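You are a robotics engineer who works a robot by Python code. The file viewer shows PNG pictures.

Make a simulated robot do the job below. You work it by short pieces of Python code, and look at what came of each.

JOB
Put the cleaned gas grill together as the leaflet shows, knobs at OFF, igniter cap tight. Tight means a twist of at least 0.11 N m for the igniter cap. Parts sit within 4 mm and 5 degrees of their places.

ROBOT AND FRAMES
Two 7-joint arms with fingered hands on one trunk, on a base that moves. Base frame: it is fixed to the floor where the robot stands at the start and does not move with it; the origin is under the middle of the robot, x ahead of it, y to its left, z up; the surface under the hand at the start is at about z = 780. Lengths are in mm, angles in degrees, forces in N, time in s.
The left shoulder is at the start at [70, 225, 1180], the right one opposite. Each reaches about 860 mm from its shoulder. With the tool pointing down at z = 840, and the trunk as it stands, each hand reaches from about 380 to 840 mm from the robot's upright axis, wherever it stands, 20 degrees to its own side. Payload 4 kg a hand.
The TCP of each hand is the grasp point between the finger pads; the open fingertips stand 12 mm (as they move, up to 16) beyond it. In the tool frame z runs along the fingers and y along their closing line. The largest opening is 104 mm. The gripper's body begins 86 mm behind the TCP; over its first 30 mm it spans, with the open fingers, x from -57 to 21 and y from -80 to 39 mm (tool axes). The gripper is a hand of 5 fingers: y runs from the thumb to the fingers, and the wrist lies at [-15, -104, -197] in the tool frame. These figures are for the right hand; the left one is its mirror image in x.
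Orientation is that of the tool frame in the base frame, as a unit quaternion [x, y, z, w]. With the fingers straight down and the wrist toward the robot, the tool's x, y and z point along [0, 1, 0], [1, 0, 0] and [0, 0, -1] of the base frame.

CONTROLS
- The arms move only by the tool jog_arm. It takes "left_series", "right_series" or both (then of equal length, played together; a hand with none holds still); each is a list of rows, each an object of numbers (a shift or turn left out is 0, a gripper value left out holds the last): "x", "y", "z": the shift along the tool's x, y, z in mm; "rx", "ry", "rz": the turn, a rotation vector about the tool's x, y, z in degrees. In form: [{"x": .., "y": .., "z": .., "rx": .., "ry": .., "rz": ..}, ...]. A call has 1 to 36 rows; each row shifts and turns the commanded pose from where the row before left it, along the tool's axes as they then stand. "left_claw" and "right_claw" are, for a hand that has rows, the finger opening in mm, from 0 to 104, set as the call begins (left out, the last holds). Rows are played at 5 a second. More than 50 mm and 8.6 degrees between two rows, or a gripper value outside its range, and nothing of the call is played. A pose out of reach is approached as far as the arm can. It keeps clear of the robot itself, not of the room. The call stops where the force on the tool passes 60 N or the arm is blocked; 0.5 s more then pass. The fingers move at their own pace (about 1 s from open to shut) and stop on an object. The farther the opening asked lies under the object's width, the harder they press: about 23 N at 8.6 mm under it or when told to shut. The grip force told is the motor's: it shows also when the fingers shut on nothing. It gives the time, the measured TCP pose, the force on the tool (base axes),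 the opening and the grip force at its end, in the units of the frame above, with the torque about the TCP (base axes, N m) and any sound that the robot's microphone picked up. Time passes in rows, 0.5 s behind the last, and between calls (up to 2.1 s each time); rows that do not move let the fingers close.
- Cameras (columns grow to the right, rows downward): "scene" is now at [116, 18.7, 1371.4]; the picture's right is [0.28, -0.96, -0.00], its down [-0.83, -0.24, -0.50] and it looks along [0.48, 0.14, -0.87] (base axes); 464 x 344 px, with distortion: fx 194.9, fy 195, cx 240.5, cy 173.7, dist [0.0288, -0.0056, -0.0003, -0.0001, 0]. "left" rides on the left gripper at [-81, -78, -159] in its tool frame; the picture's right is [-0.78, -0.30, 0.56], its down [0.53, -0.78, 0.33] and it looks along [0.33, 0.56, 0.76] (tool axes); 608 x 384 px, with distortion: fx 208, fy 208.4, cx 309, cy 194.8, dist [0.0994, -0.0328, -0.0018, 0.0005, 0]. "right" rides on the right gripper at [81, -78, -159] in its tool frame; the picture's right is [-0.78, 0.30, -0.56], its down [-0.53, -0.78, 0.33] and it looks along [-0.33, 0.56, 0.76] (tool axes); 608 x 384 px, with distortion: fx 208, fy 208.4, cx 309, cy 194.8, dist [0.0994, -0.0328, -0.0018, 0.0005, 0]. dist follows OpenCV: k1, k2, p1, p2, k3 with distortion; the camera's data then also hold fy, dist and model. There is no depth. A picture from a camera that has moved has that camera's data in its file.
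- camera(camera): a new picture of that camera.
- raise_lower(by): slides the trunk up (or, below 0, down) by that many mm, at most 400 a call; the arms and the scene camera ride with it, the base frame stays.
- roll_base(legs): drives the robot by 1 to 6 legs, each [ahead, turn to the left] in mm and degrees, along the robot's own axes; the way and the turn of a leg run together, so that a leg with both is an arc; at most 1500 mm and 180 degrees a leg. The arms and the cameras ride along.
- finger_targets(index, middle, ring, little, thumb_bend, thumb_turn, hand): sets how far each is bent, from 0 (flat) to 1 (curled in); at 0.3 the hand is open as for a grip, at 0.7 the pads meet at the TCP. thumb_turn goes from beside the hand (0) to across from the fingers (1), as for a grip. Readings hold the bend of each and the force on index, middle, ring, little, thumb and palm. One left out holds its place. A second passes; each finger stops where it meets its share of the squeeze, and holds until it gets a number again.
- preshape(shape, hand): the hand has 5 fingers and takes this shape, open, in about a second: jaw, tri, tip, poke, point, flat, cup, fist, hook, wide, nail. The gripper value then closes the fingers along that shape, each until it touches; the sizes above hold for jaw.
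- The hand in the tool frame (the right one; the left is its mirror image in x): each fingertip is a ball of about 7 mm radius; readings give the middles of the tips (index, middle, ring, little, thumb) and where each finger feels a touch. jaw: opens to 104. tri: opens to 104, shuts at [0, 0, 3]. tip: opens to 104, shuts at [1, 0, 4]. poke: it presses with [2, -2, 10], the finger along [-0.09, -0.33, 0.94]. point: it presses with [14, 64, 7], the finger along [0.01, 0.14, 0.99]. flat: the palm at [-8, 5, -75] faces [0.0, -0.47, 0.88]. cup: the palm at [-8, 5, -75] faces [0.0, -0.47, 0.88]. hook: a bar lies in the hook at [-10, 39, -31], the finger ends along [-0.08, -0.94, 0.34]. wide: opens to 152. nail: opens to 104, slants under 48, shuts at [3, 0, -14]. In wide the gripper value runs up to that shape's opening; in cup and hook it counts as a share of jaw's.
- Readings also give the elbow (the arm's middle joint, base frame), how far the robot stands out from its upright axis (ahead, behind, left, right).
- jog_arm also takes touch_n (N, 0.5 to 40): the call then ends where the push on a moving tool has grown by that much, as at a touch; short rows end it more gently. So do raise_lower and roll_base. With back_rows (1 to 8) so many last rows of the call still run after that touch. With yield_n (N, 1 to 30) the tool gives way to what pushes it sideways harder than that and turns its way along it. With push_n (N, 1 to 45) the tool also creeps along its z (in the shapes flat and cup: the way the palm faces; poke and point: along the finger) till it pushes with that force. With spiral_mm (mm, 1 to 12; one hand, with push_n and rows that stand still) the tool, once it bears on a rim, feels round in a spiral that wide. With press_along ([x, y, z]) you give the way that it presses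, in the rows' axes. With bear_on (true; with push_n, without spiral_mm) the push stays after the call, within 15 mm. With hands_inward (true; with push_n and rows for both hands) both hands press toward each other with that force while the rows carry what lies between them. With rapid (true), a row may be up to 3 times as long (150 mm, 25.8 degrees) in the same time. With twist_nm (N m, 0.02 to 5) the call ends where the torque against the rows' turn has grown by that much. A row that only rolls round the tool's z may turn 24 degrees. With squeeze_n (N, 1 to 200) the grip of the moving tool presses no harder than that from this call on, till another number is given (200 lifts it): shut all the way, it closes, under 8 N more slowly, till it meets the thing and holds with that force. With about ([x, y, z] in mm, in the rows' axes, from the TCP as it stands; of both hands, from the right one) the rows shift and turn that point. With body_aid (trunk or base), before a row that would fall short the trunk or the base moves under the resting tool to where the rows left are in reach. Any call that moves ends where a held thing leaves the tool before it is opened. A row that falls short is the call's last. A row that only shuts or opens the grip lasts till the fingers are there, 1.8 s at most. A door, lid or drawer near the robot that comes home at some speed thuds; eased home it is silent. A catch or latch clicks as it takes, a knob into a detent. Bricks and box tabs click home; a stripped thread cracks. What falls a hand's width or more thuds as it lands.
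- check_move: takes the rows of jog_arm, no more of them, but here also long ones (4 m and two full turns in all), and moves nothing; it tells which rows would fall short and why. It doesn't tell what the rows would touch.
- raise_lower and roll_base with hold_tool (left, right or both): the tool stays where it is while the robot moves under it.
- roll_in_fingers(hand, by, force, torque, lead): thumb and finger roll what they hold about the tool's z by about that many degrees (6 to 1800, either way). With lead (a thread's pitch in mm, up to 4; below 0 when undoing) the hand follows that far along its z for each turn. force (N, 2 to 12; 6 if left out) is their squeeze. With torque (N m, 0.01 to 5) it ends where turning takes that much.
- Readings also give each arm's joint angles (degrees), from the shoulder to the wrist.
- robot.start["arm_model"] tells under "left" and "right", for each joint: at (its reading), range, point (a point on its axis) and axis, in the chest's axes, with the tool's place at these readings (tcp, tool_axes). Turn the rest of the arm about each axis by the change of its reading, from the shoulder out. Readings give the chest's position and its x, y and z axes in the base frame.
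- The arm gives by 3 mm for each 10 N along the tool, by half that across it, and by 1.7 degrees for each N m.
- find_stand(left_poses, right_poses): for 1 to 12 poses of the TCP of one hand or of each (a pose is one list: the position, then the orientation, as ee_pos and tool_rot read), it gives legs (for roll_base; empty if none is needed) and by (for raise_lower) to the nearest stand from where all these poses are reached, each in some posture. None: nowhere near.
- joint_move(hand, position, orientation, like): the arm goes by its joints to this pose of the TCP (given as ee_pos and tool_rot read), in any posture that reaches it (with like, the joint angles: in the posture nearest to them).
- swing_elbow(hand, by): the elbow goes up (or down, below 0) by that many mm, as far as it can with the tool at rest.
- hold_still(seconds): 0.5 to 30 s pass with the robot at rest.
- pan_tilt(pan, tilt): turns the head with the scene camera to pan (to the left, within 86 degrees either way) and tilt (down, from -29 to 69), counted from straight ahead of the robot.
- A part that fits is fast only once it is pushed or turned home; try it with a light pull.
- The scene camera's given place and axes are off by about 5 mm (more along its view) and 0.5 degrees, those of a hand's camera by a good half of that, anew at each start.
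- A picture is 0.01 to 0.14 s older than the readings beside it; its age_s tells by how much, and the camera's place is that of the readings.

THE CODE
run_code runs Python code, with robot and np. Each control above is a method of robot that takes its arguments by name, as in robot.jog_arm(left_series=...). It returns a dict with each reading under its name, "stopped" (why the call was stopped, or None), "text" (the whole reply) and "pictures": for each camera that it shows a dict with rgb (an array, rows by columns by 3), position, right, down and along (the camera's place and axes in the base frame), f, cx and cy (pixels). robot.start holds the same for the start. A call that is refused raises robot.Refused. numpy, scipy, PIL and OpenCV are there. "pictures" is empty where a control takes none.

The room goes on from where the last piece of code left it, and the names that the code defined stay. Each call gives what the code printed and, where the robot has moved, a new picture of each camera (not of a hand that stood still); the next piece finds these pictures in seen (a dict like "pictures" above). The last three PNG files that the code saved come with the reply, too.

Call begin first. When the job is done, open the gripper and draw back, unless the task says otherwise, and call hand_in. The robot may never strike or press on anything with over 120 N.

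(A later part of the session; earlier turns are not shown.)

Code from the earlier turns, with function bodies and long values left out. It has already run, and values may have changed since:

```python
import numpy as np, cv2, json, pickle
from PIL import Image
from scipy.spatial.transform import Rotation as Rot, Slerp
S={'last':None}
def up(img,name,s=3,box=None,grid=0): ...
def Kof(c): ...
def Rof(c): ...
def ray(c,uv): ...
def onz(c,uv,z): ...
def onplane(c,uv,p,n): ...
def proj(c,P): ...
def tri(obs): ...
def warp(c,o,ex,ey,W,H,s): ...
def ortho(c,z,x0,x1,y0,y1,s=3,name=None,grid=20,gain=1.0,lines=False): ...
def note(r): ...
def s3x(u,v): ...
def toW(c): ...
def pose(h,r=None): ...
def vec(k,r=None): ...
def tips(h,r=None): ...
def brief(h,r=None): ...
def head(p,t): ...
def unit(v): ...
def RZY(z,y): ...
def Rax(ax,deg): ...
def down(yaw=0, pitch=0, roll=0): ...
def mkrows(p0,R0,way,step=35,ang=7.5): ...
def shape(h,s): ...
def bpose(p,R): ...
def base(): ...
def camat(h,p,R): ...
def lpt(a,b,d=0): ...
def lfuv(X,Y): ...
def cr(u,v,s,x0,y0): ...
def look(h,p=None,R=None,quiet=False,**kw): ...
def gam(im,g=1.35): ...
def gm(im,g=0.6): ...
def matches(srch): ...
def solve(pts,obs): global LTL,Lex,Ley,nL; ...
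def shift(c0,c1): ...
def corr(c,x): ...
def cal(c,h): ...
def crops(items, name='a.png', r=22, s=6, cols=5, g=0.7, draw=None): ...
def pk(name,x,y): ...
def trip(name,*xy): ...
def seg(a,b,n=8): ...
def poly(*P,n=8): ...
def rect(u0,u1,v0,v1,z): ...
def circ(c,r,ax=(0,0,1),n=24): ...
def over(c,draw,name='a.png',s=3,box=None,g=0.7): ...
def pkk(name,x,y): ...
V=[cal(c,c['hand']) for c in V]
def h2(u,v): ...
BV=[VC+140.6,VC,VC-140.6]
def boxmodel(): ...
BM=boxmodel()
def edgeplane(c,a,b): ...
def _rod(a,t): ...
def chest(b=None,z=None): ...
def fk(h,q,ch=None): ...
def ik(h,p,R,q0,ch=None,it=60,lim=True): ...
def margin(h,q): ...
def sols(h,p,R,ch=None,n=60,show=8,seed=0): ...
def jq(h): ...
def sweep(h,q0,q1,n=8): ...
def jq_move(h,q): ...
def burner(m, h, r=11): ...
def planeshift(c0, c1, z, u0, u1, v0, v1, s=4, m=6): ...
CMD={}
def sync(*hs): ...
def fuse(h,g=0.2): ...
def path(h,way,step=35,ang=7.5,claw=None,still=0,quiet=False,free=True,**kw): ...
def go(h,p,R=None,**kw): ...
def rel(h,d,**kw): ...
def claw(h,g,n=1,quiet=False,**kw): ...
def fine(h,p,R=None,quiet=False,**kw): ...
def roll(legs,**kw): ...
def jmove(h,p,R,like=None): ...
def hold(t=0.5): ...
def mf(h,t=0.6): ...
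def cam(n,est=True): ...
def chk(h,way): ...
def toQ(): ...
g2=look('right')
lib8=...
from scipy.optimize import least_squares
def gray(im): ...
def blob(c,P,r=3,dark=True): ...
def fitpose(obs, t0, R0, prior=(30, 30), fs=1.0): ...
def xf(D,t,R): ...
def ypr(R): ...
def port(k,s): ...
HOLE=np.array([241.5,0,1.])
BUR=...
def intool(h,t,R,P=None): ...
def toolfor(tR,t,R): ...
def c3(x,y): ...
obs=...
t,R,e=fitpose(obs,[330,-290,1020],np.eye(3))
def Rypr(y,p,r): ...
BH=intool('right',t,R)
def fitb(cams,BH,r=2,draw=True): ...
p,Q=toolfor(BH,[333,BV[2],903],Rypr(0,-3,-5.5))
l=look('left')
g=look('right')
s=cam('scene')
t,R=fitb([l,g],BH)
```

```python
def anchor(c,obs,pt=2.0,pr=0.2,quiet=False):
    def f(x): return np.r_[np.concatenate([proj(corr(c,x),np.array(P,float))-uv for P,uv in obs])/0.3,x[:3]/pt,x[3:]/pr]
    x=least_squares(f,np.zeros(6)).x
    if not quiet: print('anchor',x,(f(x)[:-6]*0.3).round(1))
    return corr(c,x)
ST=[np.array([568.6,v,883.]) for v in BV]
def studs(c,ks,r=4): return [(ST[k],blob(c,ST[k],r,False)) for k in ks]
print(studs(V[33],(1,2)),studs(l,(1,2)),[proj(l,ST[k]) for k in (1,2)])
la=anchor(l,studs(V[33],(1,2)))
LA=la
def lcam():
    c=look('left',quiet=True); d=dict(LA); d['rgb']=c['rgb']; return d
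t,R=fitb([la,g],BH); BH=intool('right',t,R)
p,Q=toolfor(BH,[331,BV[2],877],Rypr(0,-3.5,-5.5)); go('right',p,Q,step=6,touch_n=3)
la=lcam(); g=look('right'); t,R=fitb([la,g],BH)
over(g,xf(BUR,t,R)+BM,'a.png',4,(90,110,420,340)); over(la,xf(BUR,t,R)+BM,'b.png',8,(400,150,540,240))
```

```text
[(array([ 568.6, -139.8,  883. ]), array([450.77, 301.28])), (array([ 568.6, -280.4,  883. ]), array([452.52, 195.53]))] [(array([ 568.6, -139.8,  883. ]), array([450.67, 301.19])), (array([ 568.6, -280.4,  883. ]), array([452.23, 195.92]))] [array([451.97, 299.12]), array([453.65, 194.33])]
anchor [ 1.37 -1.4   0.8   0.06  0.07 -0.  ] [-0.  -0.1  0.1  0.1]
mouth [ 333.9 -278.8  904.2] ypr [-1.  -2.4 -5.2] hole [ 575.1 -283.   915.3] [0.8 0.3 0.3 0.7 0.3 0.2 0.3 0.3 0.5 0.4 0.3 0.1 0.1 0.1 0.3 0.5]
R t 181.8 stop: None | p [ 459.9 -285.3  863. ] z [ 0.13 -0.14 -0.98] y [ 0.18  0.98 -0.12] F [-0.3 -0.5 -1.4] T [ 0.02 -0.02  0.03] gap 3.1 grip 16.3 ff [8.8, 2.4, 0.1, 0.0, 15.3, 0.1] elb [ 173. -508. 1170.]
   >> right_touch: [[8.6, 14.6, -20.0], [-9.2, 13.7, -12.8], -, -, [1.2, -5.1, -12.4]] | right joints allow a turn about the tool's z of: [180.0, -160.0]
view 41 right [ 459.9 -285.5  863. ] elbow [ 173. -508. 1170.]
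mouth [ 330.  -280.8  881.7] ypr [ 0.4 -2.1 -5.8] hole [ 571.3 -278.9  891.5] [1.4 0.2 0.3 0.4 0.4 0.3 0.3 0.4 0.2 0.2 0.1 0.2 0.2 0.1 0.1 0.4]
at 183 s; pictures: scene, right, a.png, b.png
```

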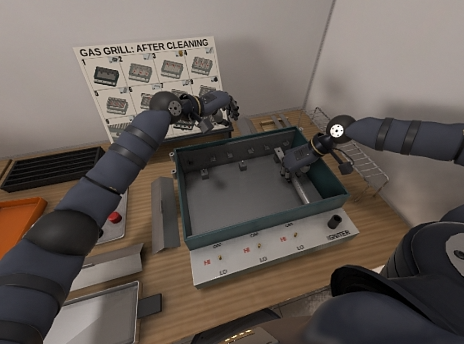

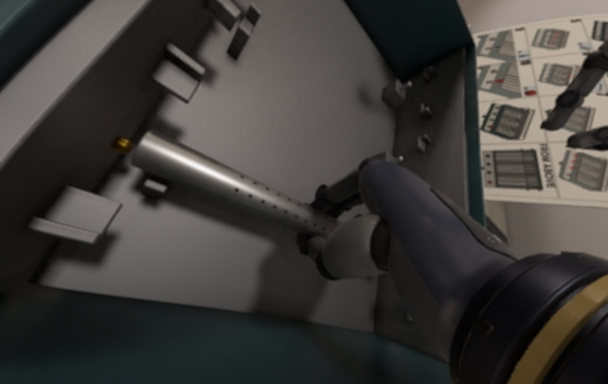

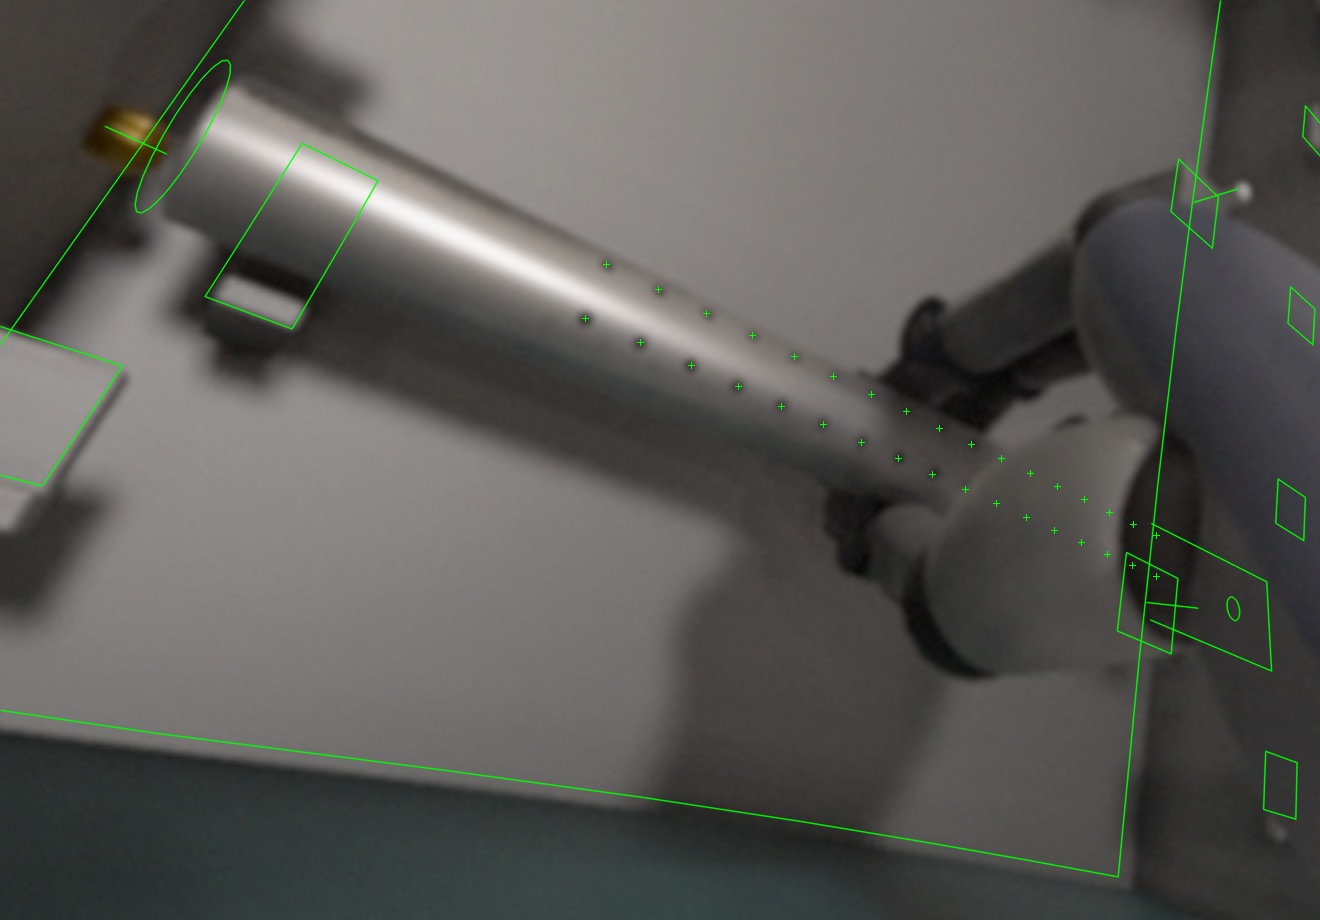

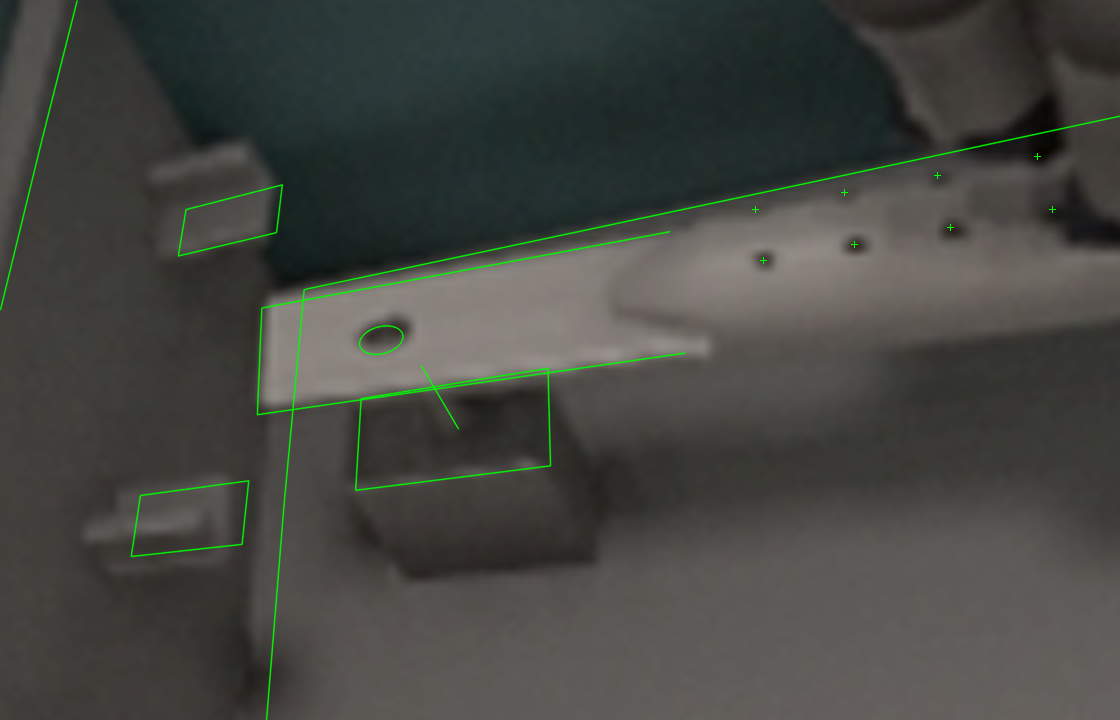

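```python
def tocam(c,P):
    # camera expressed in the tool frame P=(p,Q)
    p,Q=P; d=dict(c); d['position']=Q.T@(c['position']-p)
    for k in ('right','down','along'): d[k]=Q.T@c[k]
    return d
def jointb(sets,BH,r=2):
    obs=[]
    for lc,gc in sets:
        for c in (lc,gc):
            ms=[port(k,1) for k in range(4)]+[port(k,-1) for k in range(8)] if c['hand']=='right' else [HOLE,HOLE]+[port(k,1) for k in (16,15,14)]
            ct=tocam(c,gc['tool'])
            for m in ms: obs.append((ct,m,blob(ct,BH[0]+BH[1]@m,r)))
    t,R,e=fitpose(obs,BH[0],BH[1],prior=(10,5)); print(t,np.median(e),e.max()); return t,R
def withimg(c,src): d=dict(c); d['rgb']=src['rgb']; return d
sets=[(withimg(LA,V[36]),V[37]),(withimg(LA,V[38]),V[39]),(withimg(LA,V[40]),V[41])]
BH=jointb(sets,BH); BH=jointb(sets,BH)
def bnow():
    p,Q=CMD['right']; t,R=p+Q@BH[0],Q@BH[1]; print('model mouth',t.round(1),ypr(R).round(1),'hole',(t+R@HOLE).round(1)); return t,R
bnow()
Rt=Rypr(0,-3.2,-5.5); p,Q=toolfor(BH,np.array([568.6,BV[2],887.5])-Rt@HOLE,Rt); go('right',p,Q,step=3,touch_n=2.5)
la=lcam(); g=look('right'); t,R=bnow(); hb=blob(la,t+R@HOLE,3); print('hole seen at',onz(la,hb,(t+R@HOLE)[2]))
over(g,xf(BUR,t,R)+BM,'a.png',4,(90,110,420,340)); over(la,xf(BUR,t,R)+BM,'b.png',10,(410,165,520,235))
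```

```text
[126.17 -20.4  -30.44] 1.3 3.5
[126.17 -20.44 -30.48] 1.2 3.6
model mouth [ 329.7 -281.4  878.7] [ 0.5 -3.  -5.8] hole [ 570.8 -279.1  892.5]
R t 183.7 stop: None | p [ 458.9 -286.1  859.4] z [ 0.12 -0.14 -0.98] y [ 0.18  0.98 -0.12] F [-0.3 -1.7 -1. ] T [ 0.   -0.04  0.07] gap 3.2 grip 16.1 ff [8.5, 2.5, 3.6, 0.0, 17.1, 0.0] elb [ 173. -507. 1171.]
   >> right_touch: [[9.5, 14.3, -19.8], [-9.2, 14.9, -12.8], [-29.7, 7.7, -35.3], -, [0.0, -5.3, -10.9]] | right joints allow a turn about the tool's z of: [30.0, -160.0]
view 43 right [ 458.8 -286.1  859.6] elbow [ 173. -507. 1171.]
model mouth [ 327.7 -280.6  873.1] [-0.  -3.2 -5.5] hole [ 568.8 -280.6  887.5]
hole seen at [ 569.59 -277.94  887.53]
at 185 s; pictures: scene, right, a.png, b.png
```

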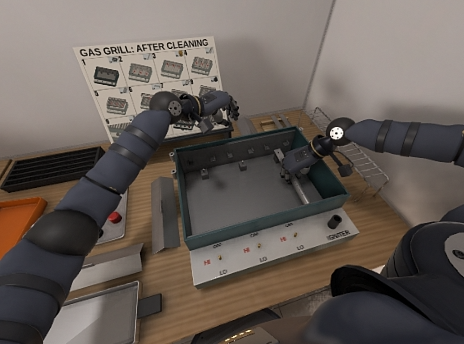

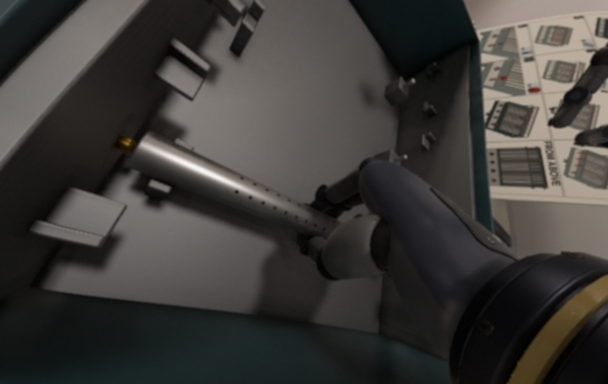

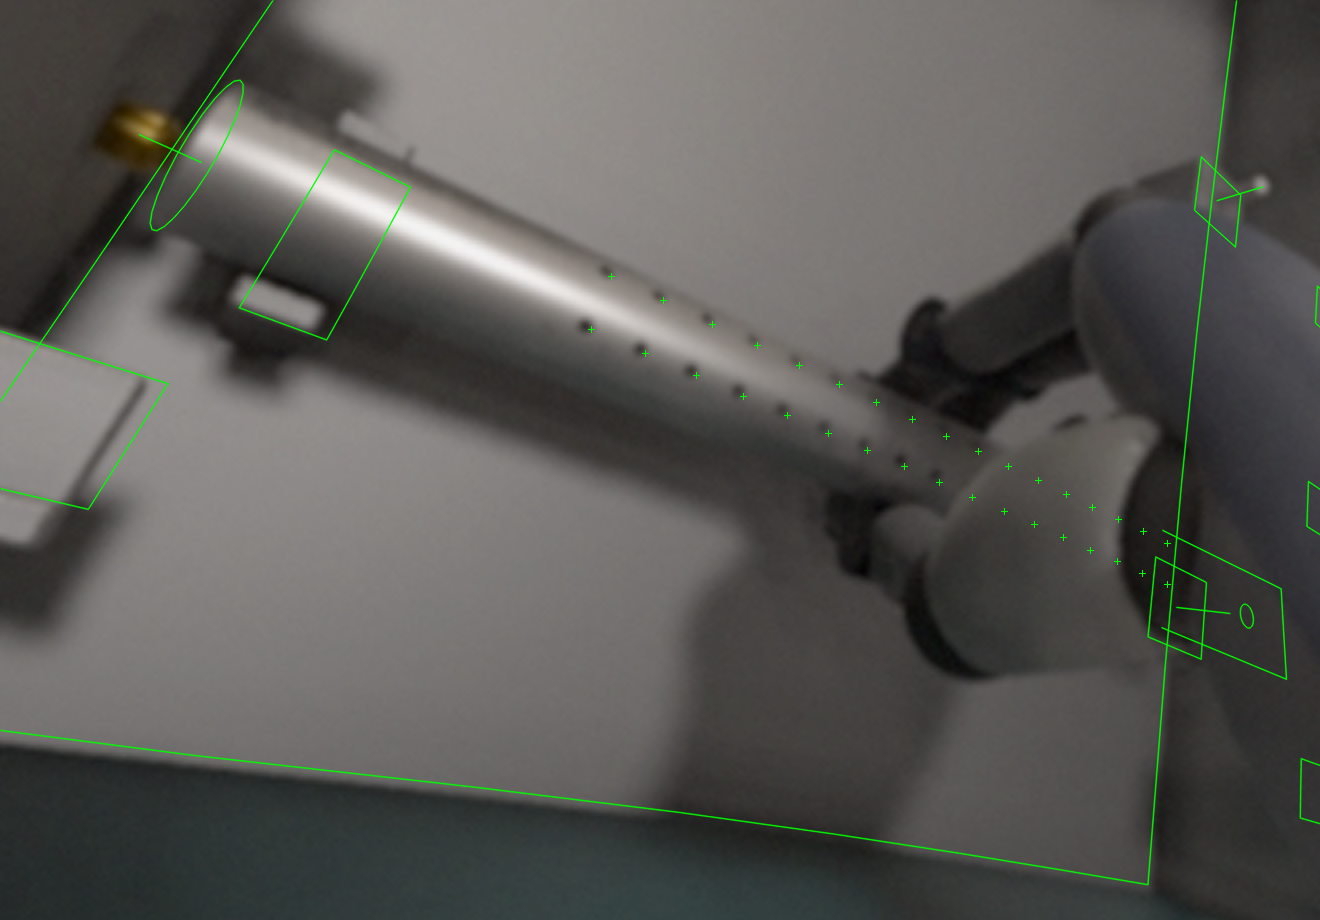

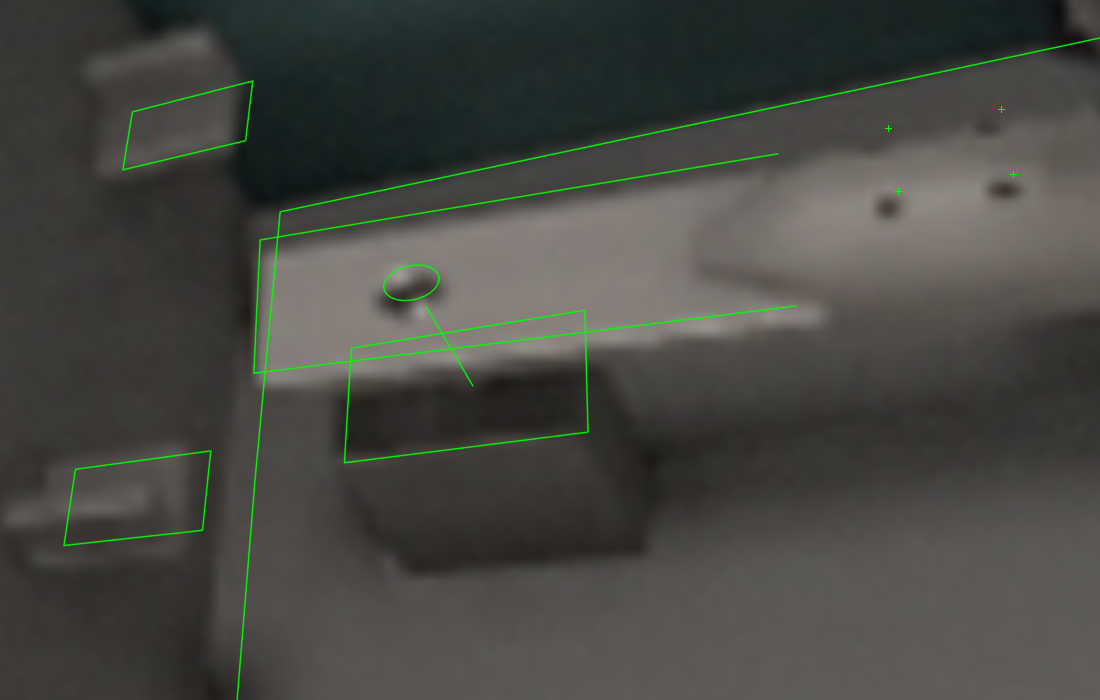

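```python
Rt=Rypr(0,-1.9,-5.5); p,Q=toolfor(BH,np.array([568.2,BV[2]-0.4,880.5])-Rt@HOLE,Rt); go('right',p,Q,step=2,touch_n=2.5)
la=lcam(); g=look('right'); t,R=bnow(); print(mf('right'))
over(la,[seg(ST[2]-[0,0,16],ST[2],2)],'b.png',10,(410,165,520,235))
```

```text
R t 185.8 stop: stopped in row 3 (right hand): the force on the tool changed by as much as was asked; the commanded pose now lies on the row's line, as far along as the tool got | p [ 458.8 -286.1  859.3] z [ 0.12 -0.14 -0.98] y [ 0.18  0.98 -0.12] F [-0.4 -0.7 -0.7] T [-0.01 -0.13  0.05] gap 3.2 grip 16.2 ff [9.2, 2.4, 5.3, 0.1, 17.0, 0.1] elb [ 175. -506. 1165.]
   >> right_touch: [[9.2, 14.3, -18.9], [-8.8, 14.2, -13.3], [-30.1, 9.0, -34.0], -, [0.1, -5.5, -11.0]] | right joints allow a turn about the tool's z of: [30.0, -160.0] | stopped in row 3 (right hand): the force on the tool changed by as much as was asked; the commanded pose now lies on the row's line, as far along as the tool got
view 45 right [ 459.2 -285.6  859.3] elbow [ 179. -507. 1167.]
model mouth [ 328.3 -281.9  873.7] [ 0.4 -2.9 -5.8] hole [ 569.4 -280.4  887. ]
[-0.61 -2.18  0.34]
at 187 s; pictures: scene, b.png
```

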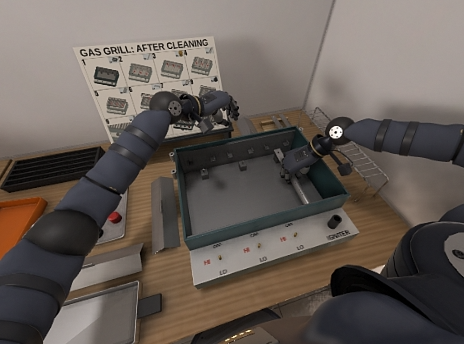

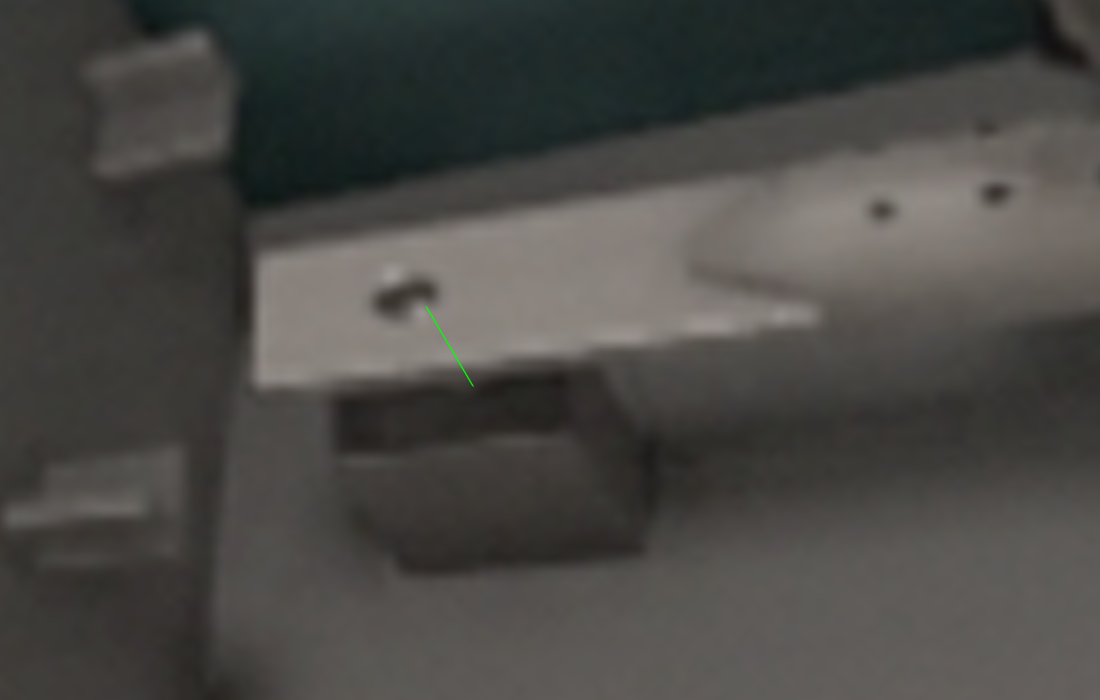

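```python
def mft(h,n=3):
    F=[];T=[]
    for i in range(n):
        F.append(mf(h,0.5)); T.append(vec(h+'_wrist_torque'))
    print('  F',np.mean(F,0).round(2),'T',np.mean(T,0).round(3),'p',pose(h)[0].round(1),'cmd',CMD[h][0].round(1)); return np.mean(F,0),np.mean(T,0)
mft('right')
rel('right',[-1.5,-1.5,0],quiet=True,free=False); mft('right'); a=lcam()
rel('right',[0,0,-2],quiet=True,free=False); mft('right'); b=lcam()
Image.fromarray(np.vstack([over(x,[seg(ST[2]-[0,0,16],ST[2],2)],'b.png',10,(420,175,510,225)) for x in (a,b)])).save('b.png')
```

```text
F [-0.68 -1.87  0.8 ] T [ 0.04 -0.23  0.1 ] p [ 459.3 -286.3  858.7] cmd [ 458.8 -286.1  859.3]
  F [0.3  0.44 0.19] T [-0.   -0.18  0.06] p [ 457.9 -285.9  857.8] cmd [ 457.3 -287.6  859.3]
  F [ 1.11 -0.91  1.62] T [ 0.02 -0.18  0.02] p [ 458.2 -286.   857.5] cmd [ 457.3 -287.6  857.3]
at 194 s; pictures: scene, b.png
```

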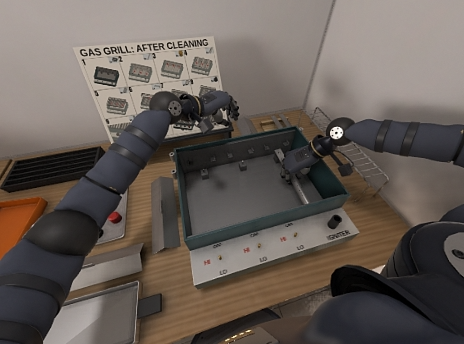

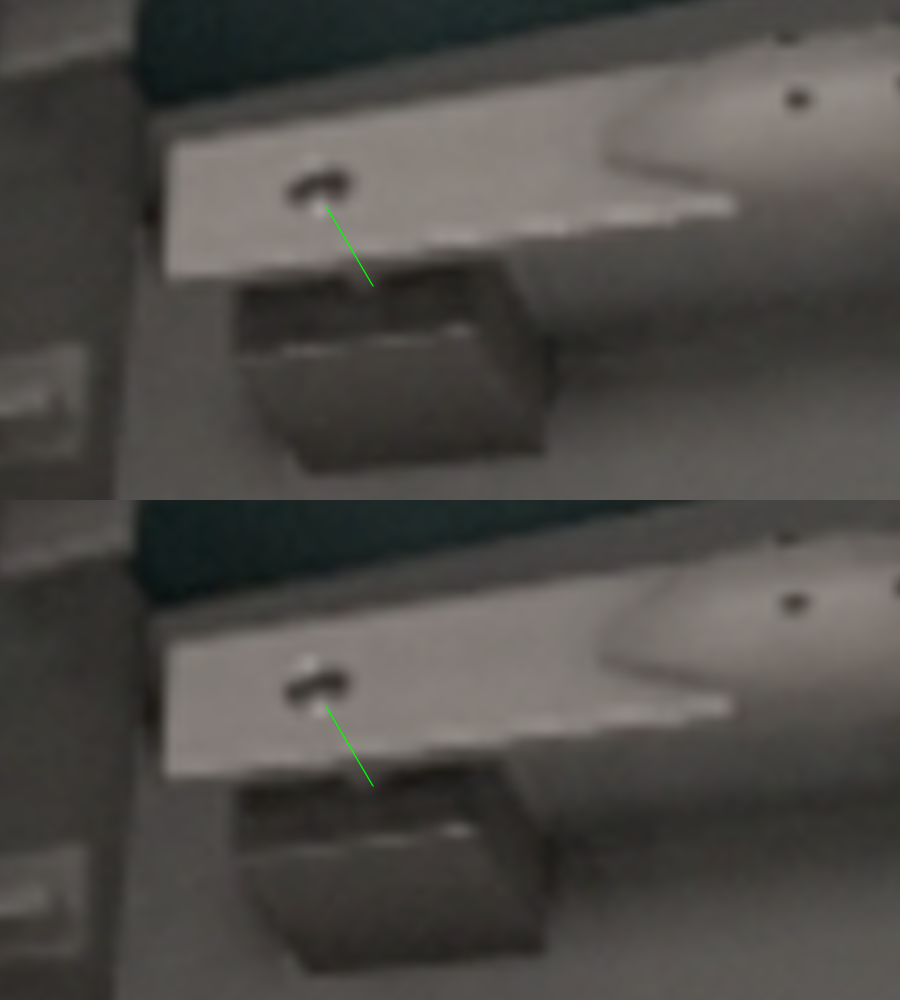

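```python
def turn(h,about,ax,deg,d=(0,0,0),**kw):
    p,Q=CMD[h]; M=Rax(ax,deg); about=np.array(about,float); return go(h,about+M@(p-about)+np.array(d,float),M@Q,**kw)
sad=np.array([344,BV[2],869])
turn('right',sad,[0,0,1],0.55,d=(0.3,0,1.5),quiet=True,free=False); mft('right',2); a=lcam()
turn('right',sad,[0,1,0],0.7,quiet=True,free=False); mft('right',2); b=lcam()
Image.fromarray(np.vstack([over(x,[seg(ST[2]-[0,0,16],ST[2],2)],'b.png',10,(420,175,510,225)) for x in (a,b)])).save('b.png')
```

```text
F [-0.48 -1.86 -0.9 ] T [ 0.   -0.11  0.05] p [ 457.7 -286.4  857.4] cmd [ 457.7 -286.6  858.8]
  F [-0.82 -2.42  0.02] T [ 0.05 -0.15  0.07] p [ 457.8 -286.4  857.3] cmd [ 457.5 -286.6  857.4]
at 198 s; pictures: scene, b.png
```

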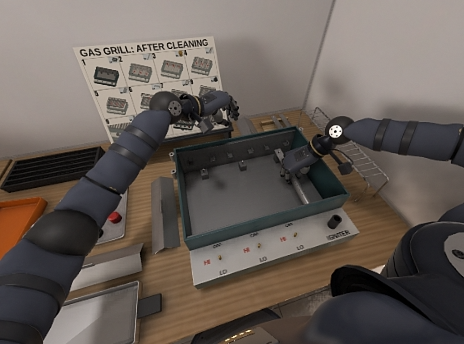

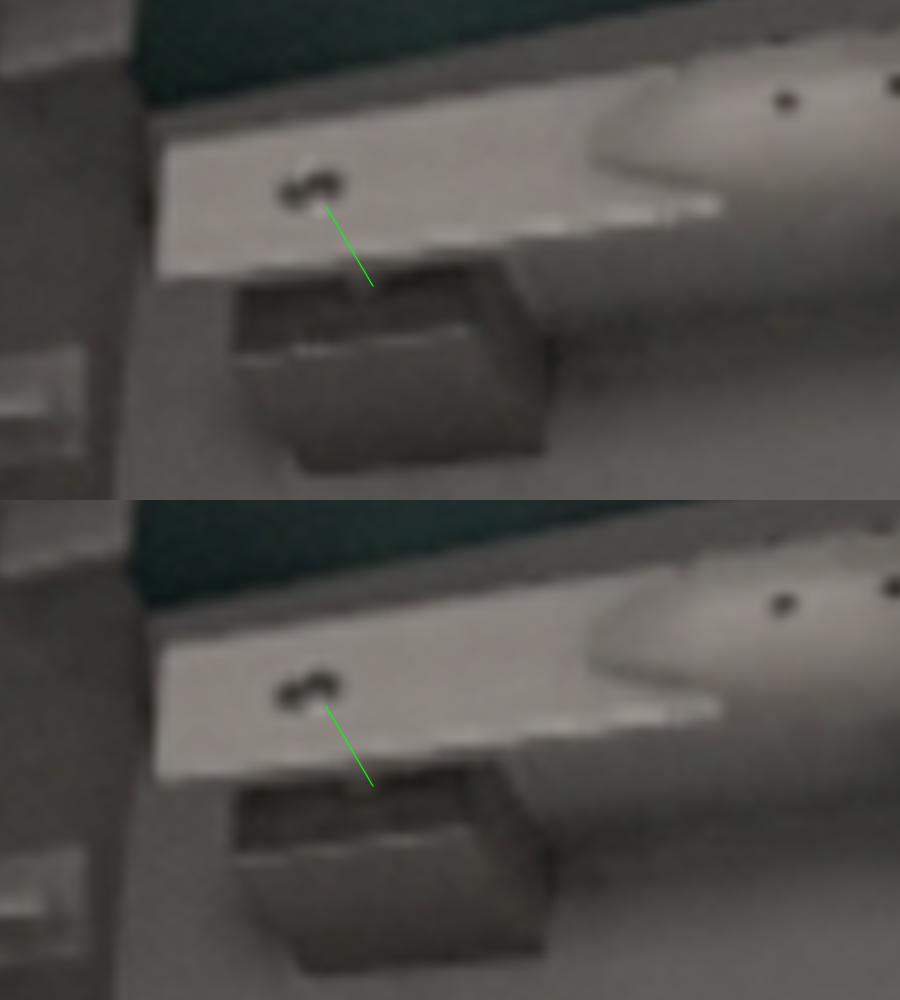

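```python
turn('right',sad,[0,1,0],-1.2,d=(0,-0.7,2.5),quiet=True,free=False); mft('right',2); a=lcam()
ims=[cam('left')['rgb'].astype(float) for i in range(6)]; a['rgb']=np.mean(ims,0).astype(np.uint8)
t,R=bnow(); hb=blob(a,t+R@HOLE,3); print(hb,[onz(a,hb,z) for z in (886,888,890,892)])
ss=cam('scene'); ss['rgb']=np.mean([cam('scene')['rgb'].astype(float) for i in range(6)],0).astype(np.uint8)
over(a,[seg(ST[2]-[0,0,16],ST[2],2)],'b.png',10,(420,165,510,225),g=.6)
crops([(ss,ST[2]),(ss,ST[1])],'a.png',r=16,s=18,draw=[seg(ST[2]-[0,0,16],ST[2],2),rect(556.5,583,BV[2]-11,BV[2]+11,867),rect(556.5,583,BV[1]-11,BV[1]+11,867),[ST[1]]]+xf(BUR[1:3],t,R))
```

```text
F [ 0.35 -0.24 -1.08] T [ 0.01 -0.   -0.01] p [ 458.8 -287.5  861.1] cmd [ 457.7 -287.3  862.3]
model mouth [ 327.  -284.3  875.6] [ 0.9 -3.4 -5.8] hole [ 568.  -280.4  891. ]
[450.45 192.47] [array([ 570.07, -283.86,  886.  ]), array([ 569.35, -281.68,  888.  ]), array([ 568.63, -279.51,  890.  ]), array([ 567.9 , -277.34,  892.  ])]
at 200 s; pictures: scene, right, b.png, a.png
```

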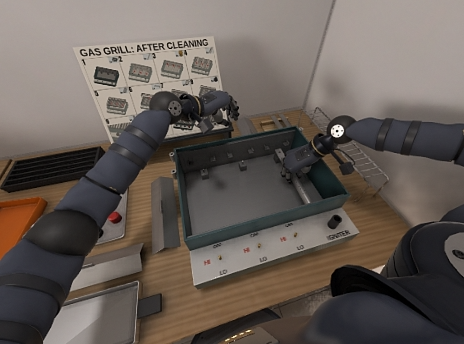

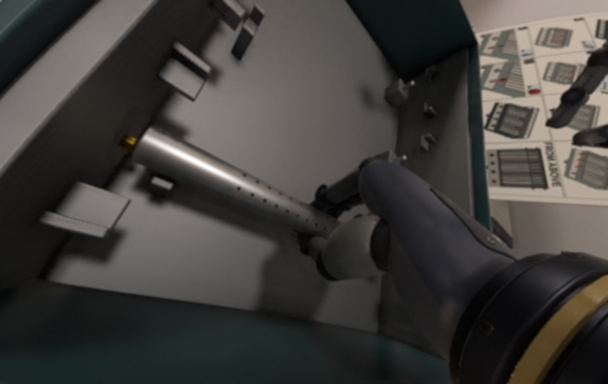

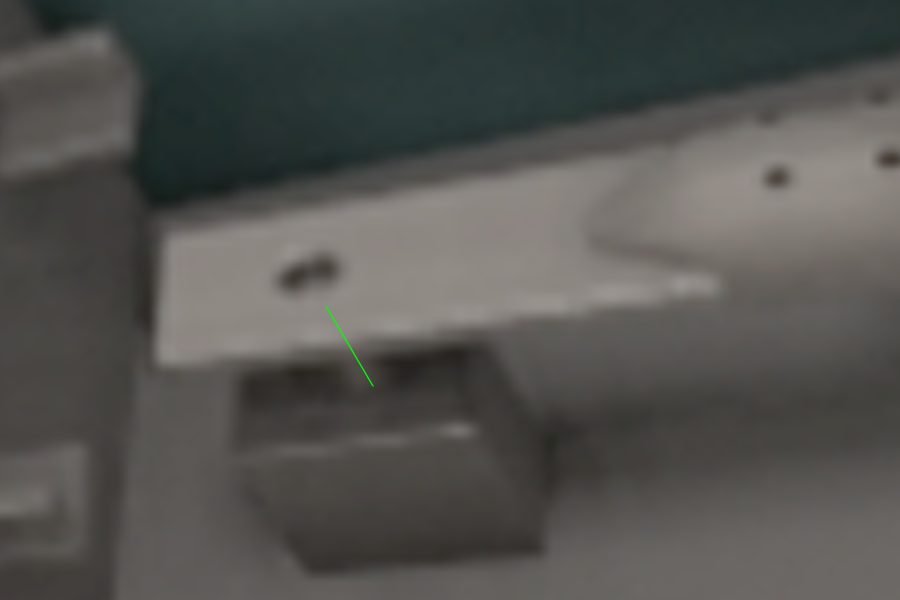

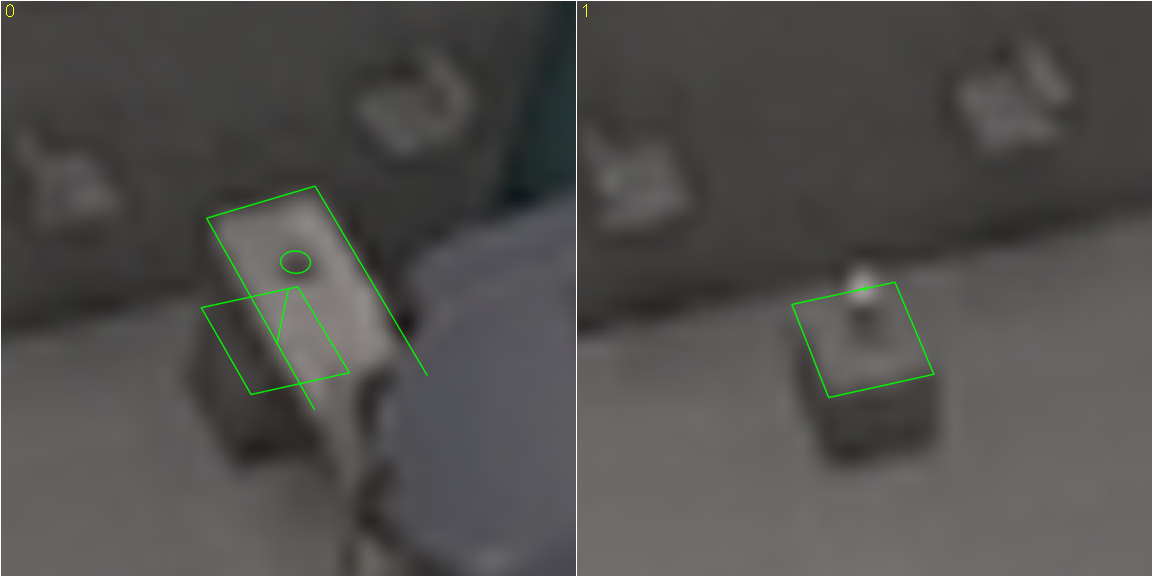

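```python
g=look('right')
def tabshot(k=2,cc=None):
    a=lcam(); uv=proj(a,ST[k]); x,y=int(uv[0]),int(uv[1])
    return over(a,[[ST[k]]],'b.png',8,(x-25,y-15,x+25,y+20),g=.6)
over(g,BM,'a.png',5,(90,110,300,260))
ims=[]
turn('right',sad,[0,0,1],0.35,d=(-0.7,0,0),quiet=True,free=False); mft('right',1); ims.append(tabshot())
for i in range(5):
    turn('right',sad,[0,1,0],0.3,d=(0,0,-0.4),quiet=True,free=False); F,T=mft('right',1); ims.append(tabshot())
    if F[2]>2: break
while len(ims)%3: ims.append(ims[0]*0)
Image.fromarray(np.vstack([np.hstack(ims[i:i+3]) for i in range(0,len(ims),3)])).save('b.png')
```

```text
view 51 right [ 458.1 -287.2  861.9] elbow [ 173. -507. 1170.]
  F [ 0.64 -0.06 -1.48] T [-0.02 -0.01 -0.03] p [ 456.3 -287.2  862.4] cmd [ 457.1 -286.6  862.3]
  F [ 0.25 -0.04 -0.92] T [ 0.01 -0.1  -0.01] p [ 457.1 -286.5  860. ] cmd [ 457.  -286.6  861.3]
  F [-0.44  0.15 -0.35] T [-0.   -0.18  0.03] p [ 457.3 -286.6  859.8] cmd [ 457.  -286.6  860.3]
  F [-0.17 -0.52  1.16] T [ 0.01 -0.23  0.09] p [ 457.  -287.3  858.5] cmd [ 457.  -286.6  859.3]
  F [ 0.26 -0.22  2.37] T [-0.01 -0.38  0.11] p [ 457.3 -286.7  859.1] cmd [ 456.9 -286.6  858.3]
at 208 s; pictures: scene, right, a.png, b.png
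```

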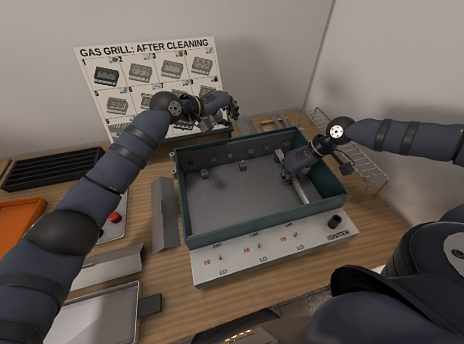

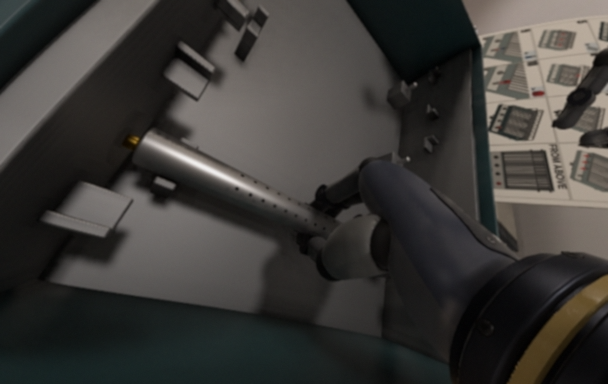

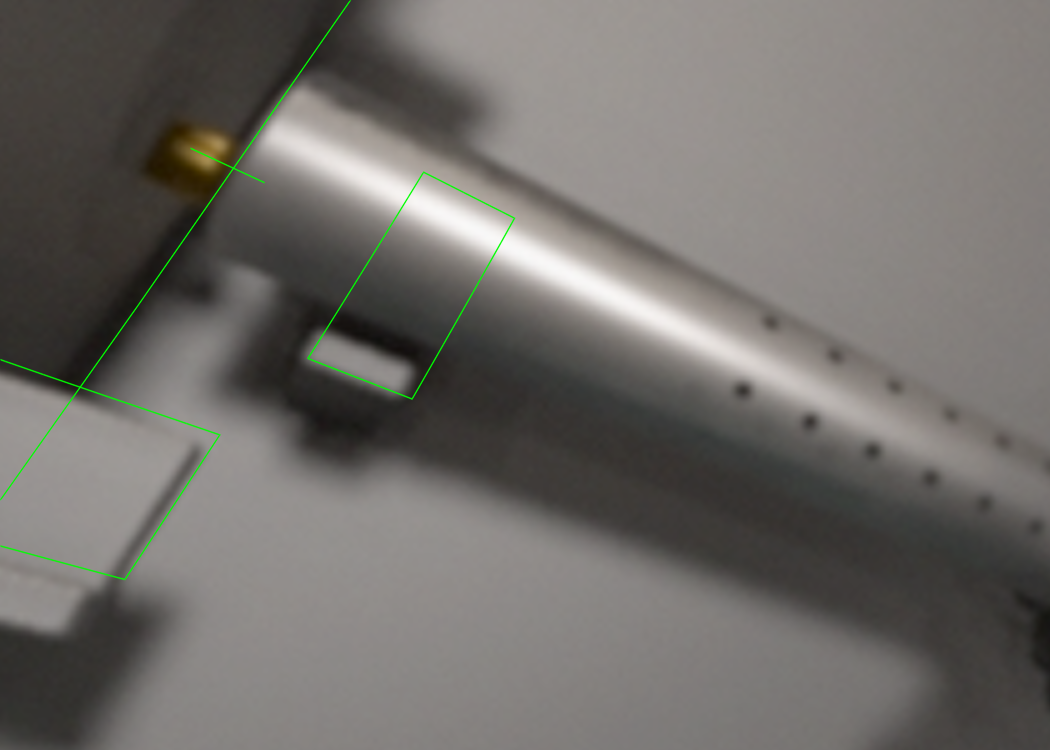

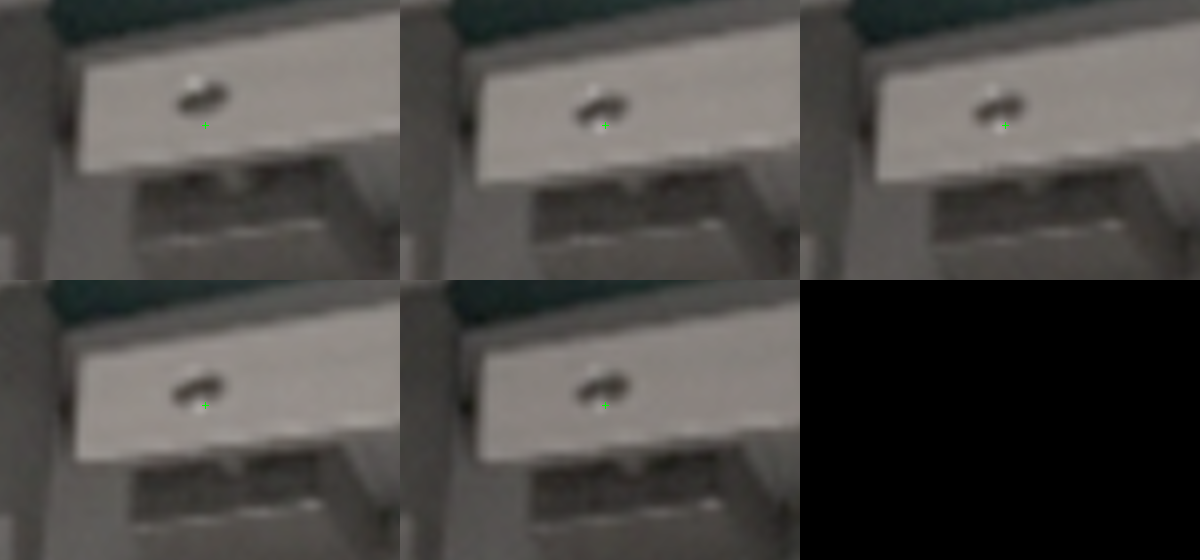

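```python
turn('right',sad,[0,1,0],-1.2,d=(0,0,1.6),quiet=True,free=False)
P_up=CMD['right']
def posed(du,dv,dn):
    p,Q=P_up; M=Rax([0,1,0],0.3*dn+1e-9)@Rax([0,0,1],np.degrees(dv/225)+1e-9)
    return sad+M@(p-sad)+np.array([du,0,-0.4*dn]),M@Q
ims=[]
for du,dv in [(0,1.5),(0,3),(0,4.5),(0,-1.5),(0,-3)]:
    go('right',*posed(du,dv,0),quiet=True,free=False)
    go('right',*posed(du,dv,3.2),quiet=True,free=False,step=1.5); print(du,dv,end=''); F,T=mft('right',2); ims.append(tabshot())
    if T[1]>-0.08: print('sank'); break
    go('right',*posed(du,dv,0),quiet=True,free=False)
while len(ims)%3: ims.append(ims[0]*0)
Image.fromarray(np.vstack([np.hstack(ims[i:i+3]) for i in range(0,len(ims),3)])).save('b.png')
```

```text
0 1.5  F [ 1.46 -0.7   2.53] T [ 0.02 -0.16  0.04] p [ 457.2 -286.   861.1] cmd [ 457.  -285.8  859.1]
0 3  F [ 2.28 -0.09  2.16] T [ 0.01 -0.14  0.03] p [ 456.3 -284.5  859.6] cmd [ 457.1 -285.1  859.1]
0 4.5  F [ 1.16 -0.89  2.38] T [ 0.   -0.19  0.1 ] p [ 457.4 -285.   860.1] cmd [ 457.1 -284.3  859.1]
0 -1.5  F [ 2.39 -1.31  2.31] T [ 0.02 -0.17  0.04] p [ 456.1 -287.5  860. ] cmd [ 456.9 -287.3  859.1]
0 -3  F [ 1.55 -0.97  2.39] T [ 0.04 -0.22  0.06] p [ 456.6 -288.7  859.9] cmd [ 456.9 -288.1  859.1]
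at 226 s; pictures: scene, right, b.png
```

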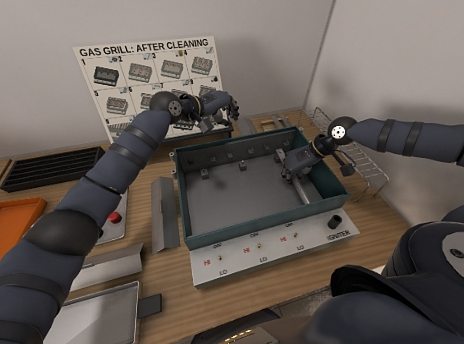

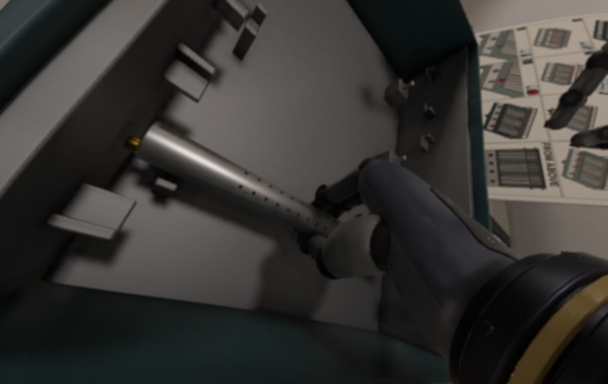

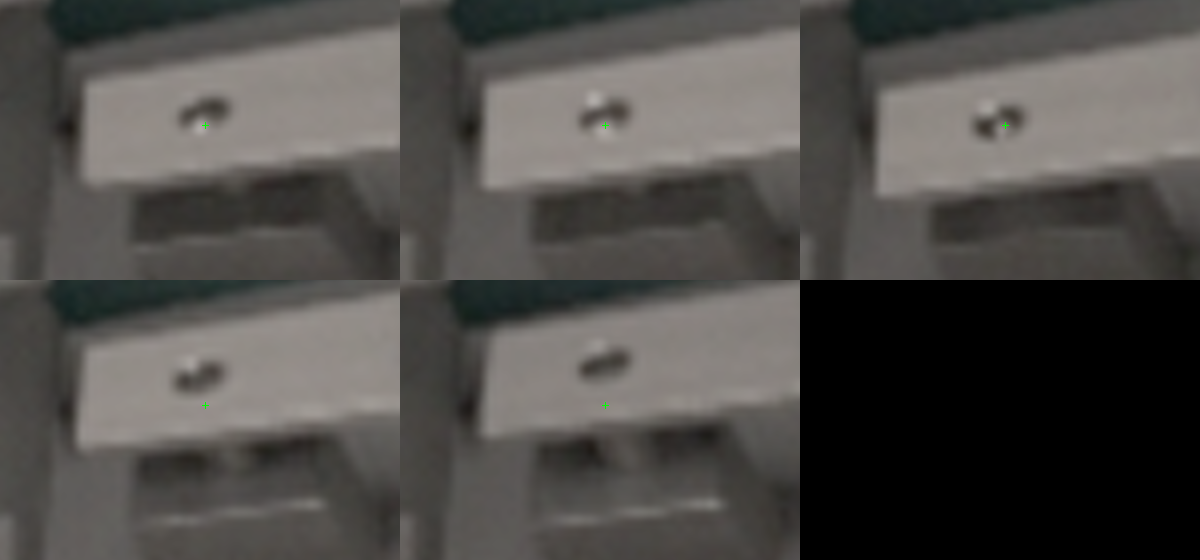

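```python
go('right',*posed(0.8,1.5,0),quiet=True,free=False); mft('right',1); ims=[tabshot()]
t,R=bnow(); mid=np.array([450,BV[2],880.5])
turn('right',mid,R[:,0],5,free=False,ang=1.5,touch_n=3,quiet=True); mft('right',1); ims.append(tabshot())
P_up=CMD['right']
for dn in (2,3.5,5):
    go('right',*posed(0,0,dn),quiet=True,free=False,step=1.5); F,T=mft('right',2); ims.append(tabshot())
while len(ims)%3: ims.append(ims[0]*0)
Image.fromarray(np.vstack([np.hstack(ims[i:i+3]) for i in range(0,len(ims),3)])).save('b.png'); brief('right')
```

```text
F [-0.52 -0.06 -1.48] T [ 0.02 -0.01 -0.02] p [ 457.8 -285.4  861.8] cmd [ 457.9 -285.8  862.3]
model mouth [ 327.2 -284.5  875.6] [ 1.6 -3.4 -5.8] hole [ 568.1 -277.5  891. ]
  F [ 0.05  0.27 -1.36] T [ 0.01 -0.02 -0.02] p [ 456.4 -283.7  861.8] cmd [ 457.9 -284.2  861.9]
  F [ 0.5  -0.44  0.24] T [-0.   -0.13  0.04] p [ 457.3 -284.9  859.1] cmd [ 457.8 -284.2  859.9]
  F [ 0.48 -3.09  2.48] T [ 0.07 -0.23  0.03] p [ 458.1 -284.   860.3] cmd [ 457.8 -284.2  858.4]
  F [ 0.96 -0.62 -1.6 ] T [ 0.04  0.02 -0.07] p [ 457.  -285.2  858.2] cmd [ 457.7 -284.2  856.9]
R t 238.0 stop: None | p [ 457.  -285.1  858.2] z [ 0.09 -0.04 -0.99] y [ 0.15  0.99 -0.03] F [ 1.6 -1.1 -1.1] T [-0.01  0.04 -0.07] gap 2.1 grip 16.3 ff [8.5, 2.3, 0.2, 0.0, 7.6, 0.0] elb [ 173. -506. 1166.]
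   >> left_mean force: [0.07, -0.15, -0.08] | right_mean force: [1.12, -0.15, -1.8] | right_touch: [[10.1, 14.1, -19.8], [-7.4, 14.9, -13.7], -, -, [2.9, -7.6, -20.7]]
at 238 s; pictures: scene, right, b.png
```

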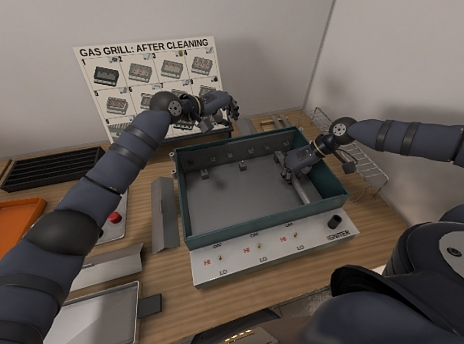

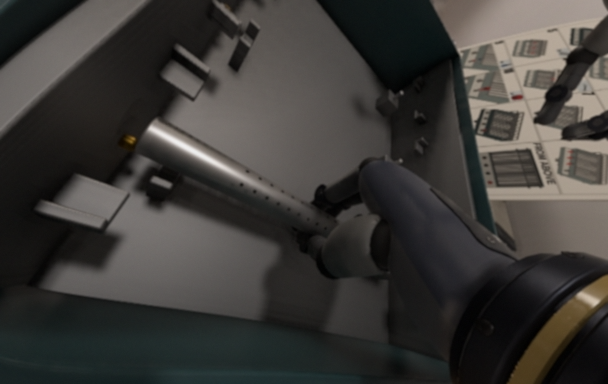

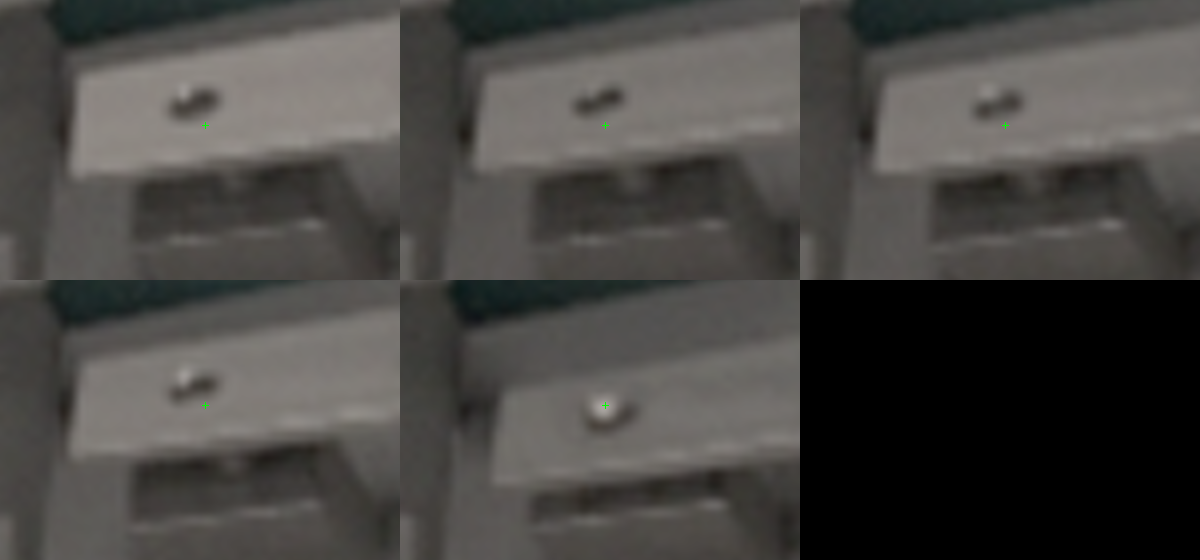

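```python
la=lcam(); g=look('right')
up(gm(g,.7),'c.png',5,(110,100,340,250),10)
t,R=bnow()
obs=[(g,port(k,1),blob(g,xy,2)) for k,xy in enumerate([(247.5,171.5),(260,178.5)])]
print(obs[0][2],obs[1][2])
over(g,BM+xf(BUR,np.array([327,BV[2],880]),np.eye(3)),'a.png',5,(110,100,340,250))
over(la,xf(BUR,np.array([327,BV[2],880]),np.eye(3)),'b.png',8,(420,150,560,230))
```

```text
view 68 right [ 457.  -285.1  858.2] elbow [ 173. -506. 1166.]
model mouth [ 327.4 -284.7  874. ] [ 1.6 -1.9 -0.8] hole [ 568.6 -277.8  883. ]
[247.09 170.96] [259.76 178.12]
at 239 s; pictures: scene, c.png, a.png, b.png
```

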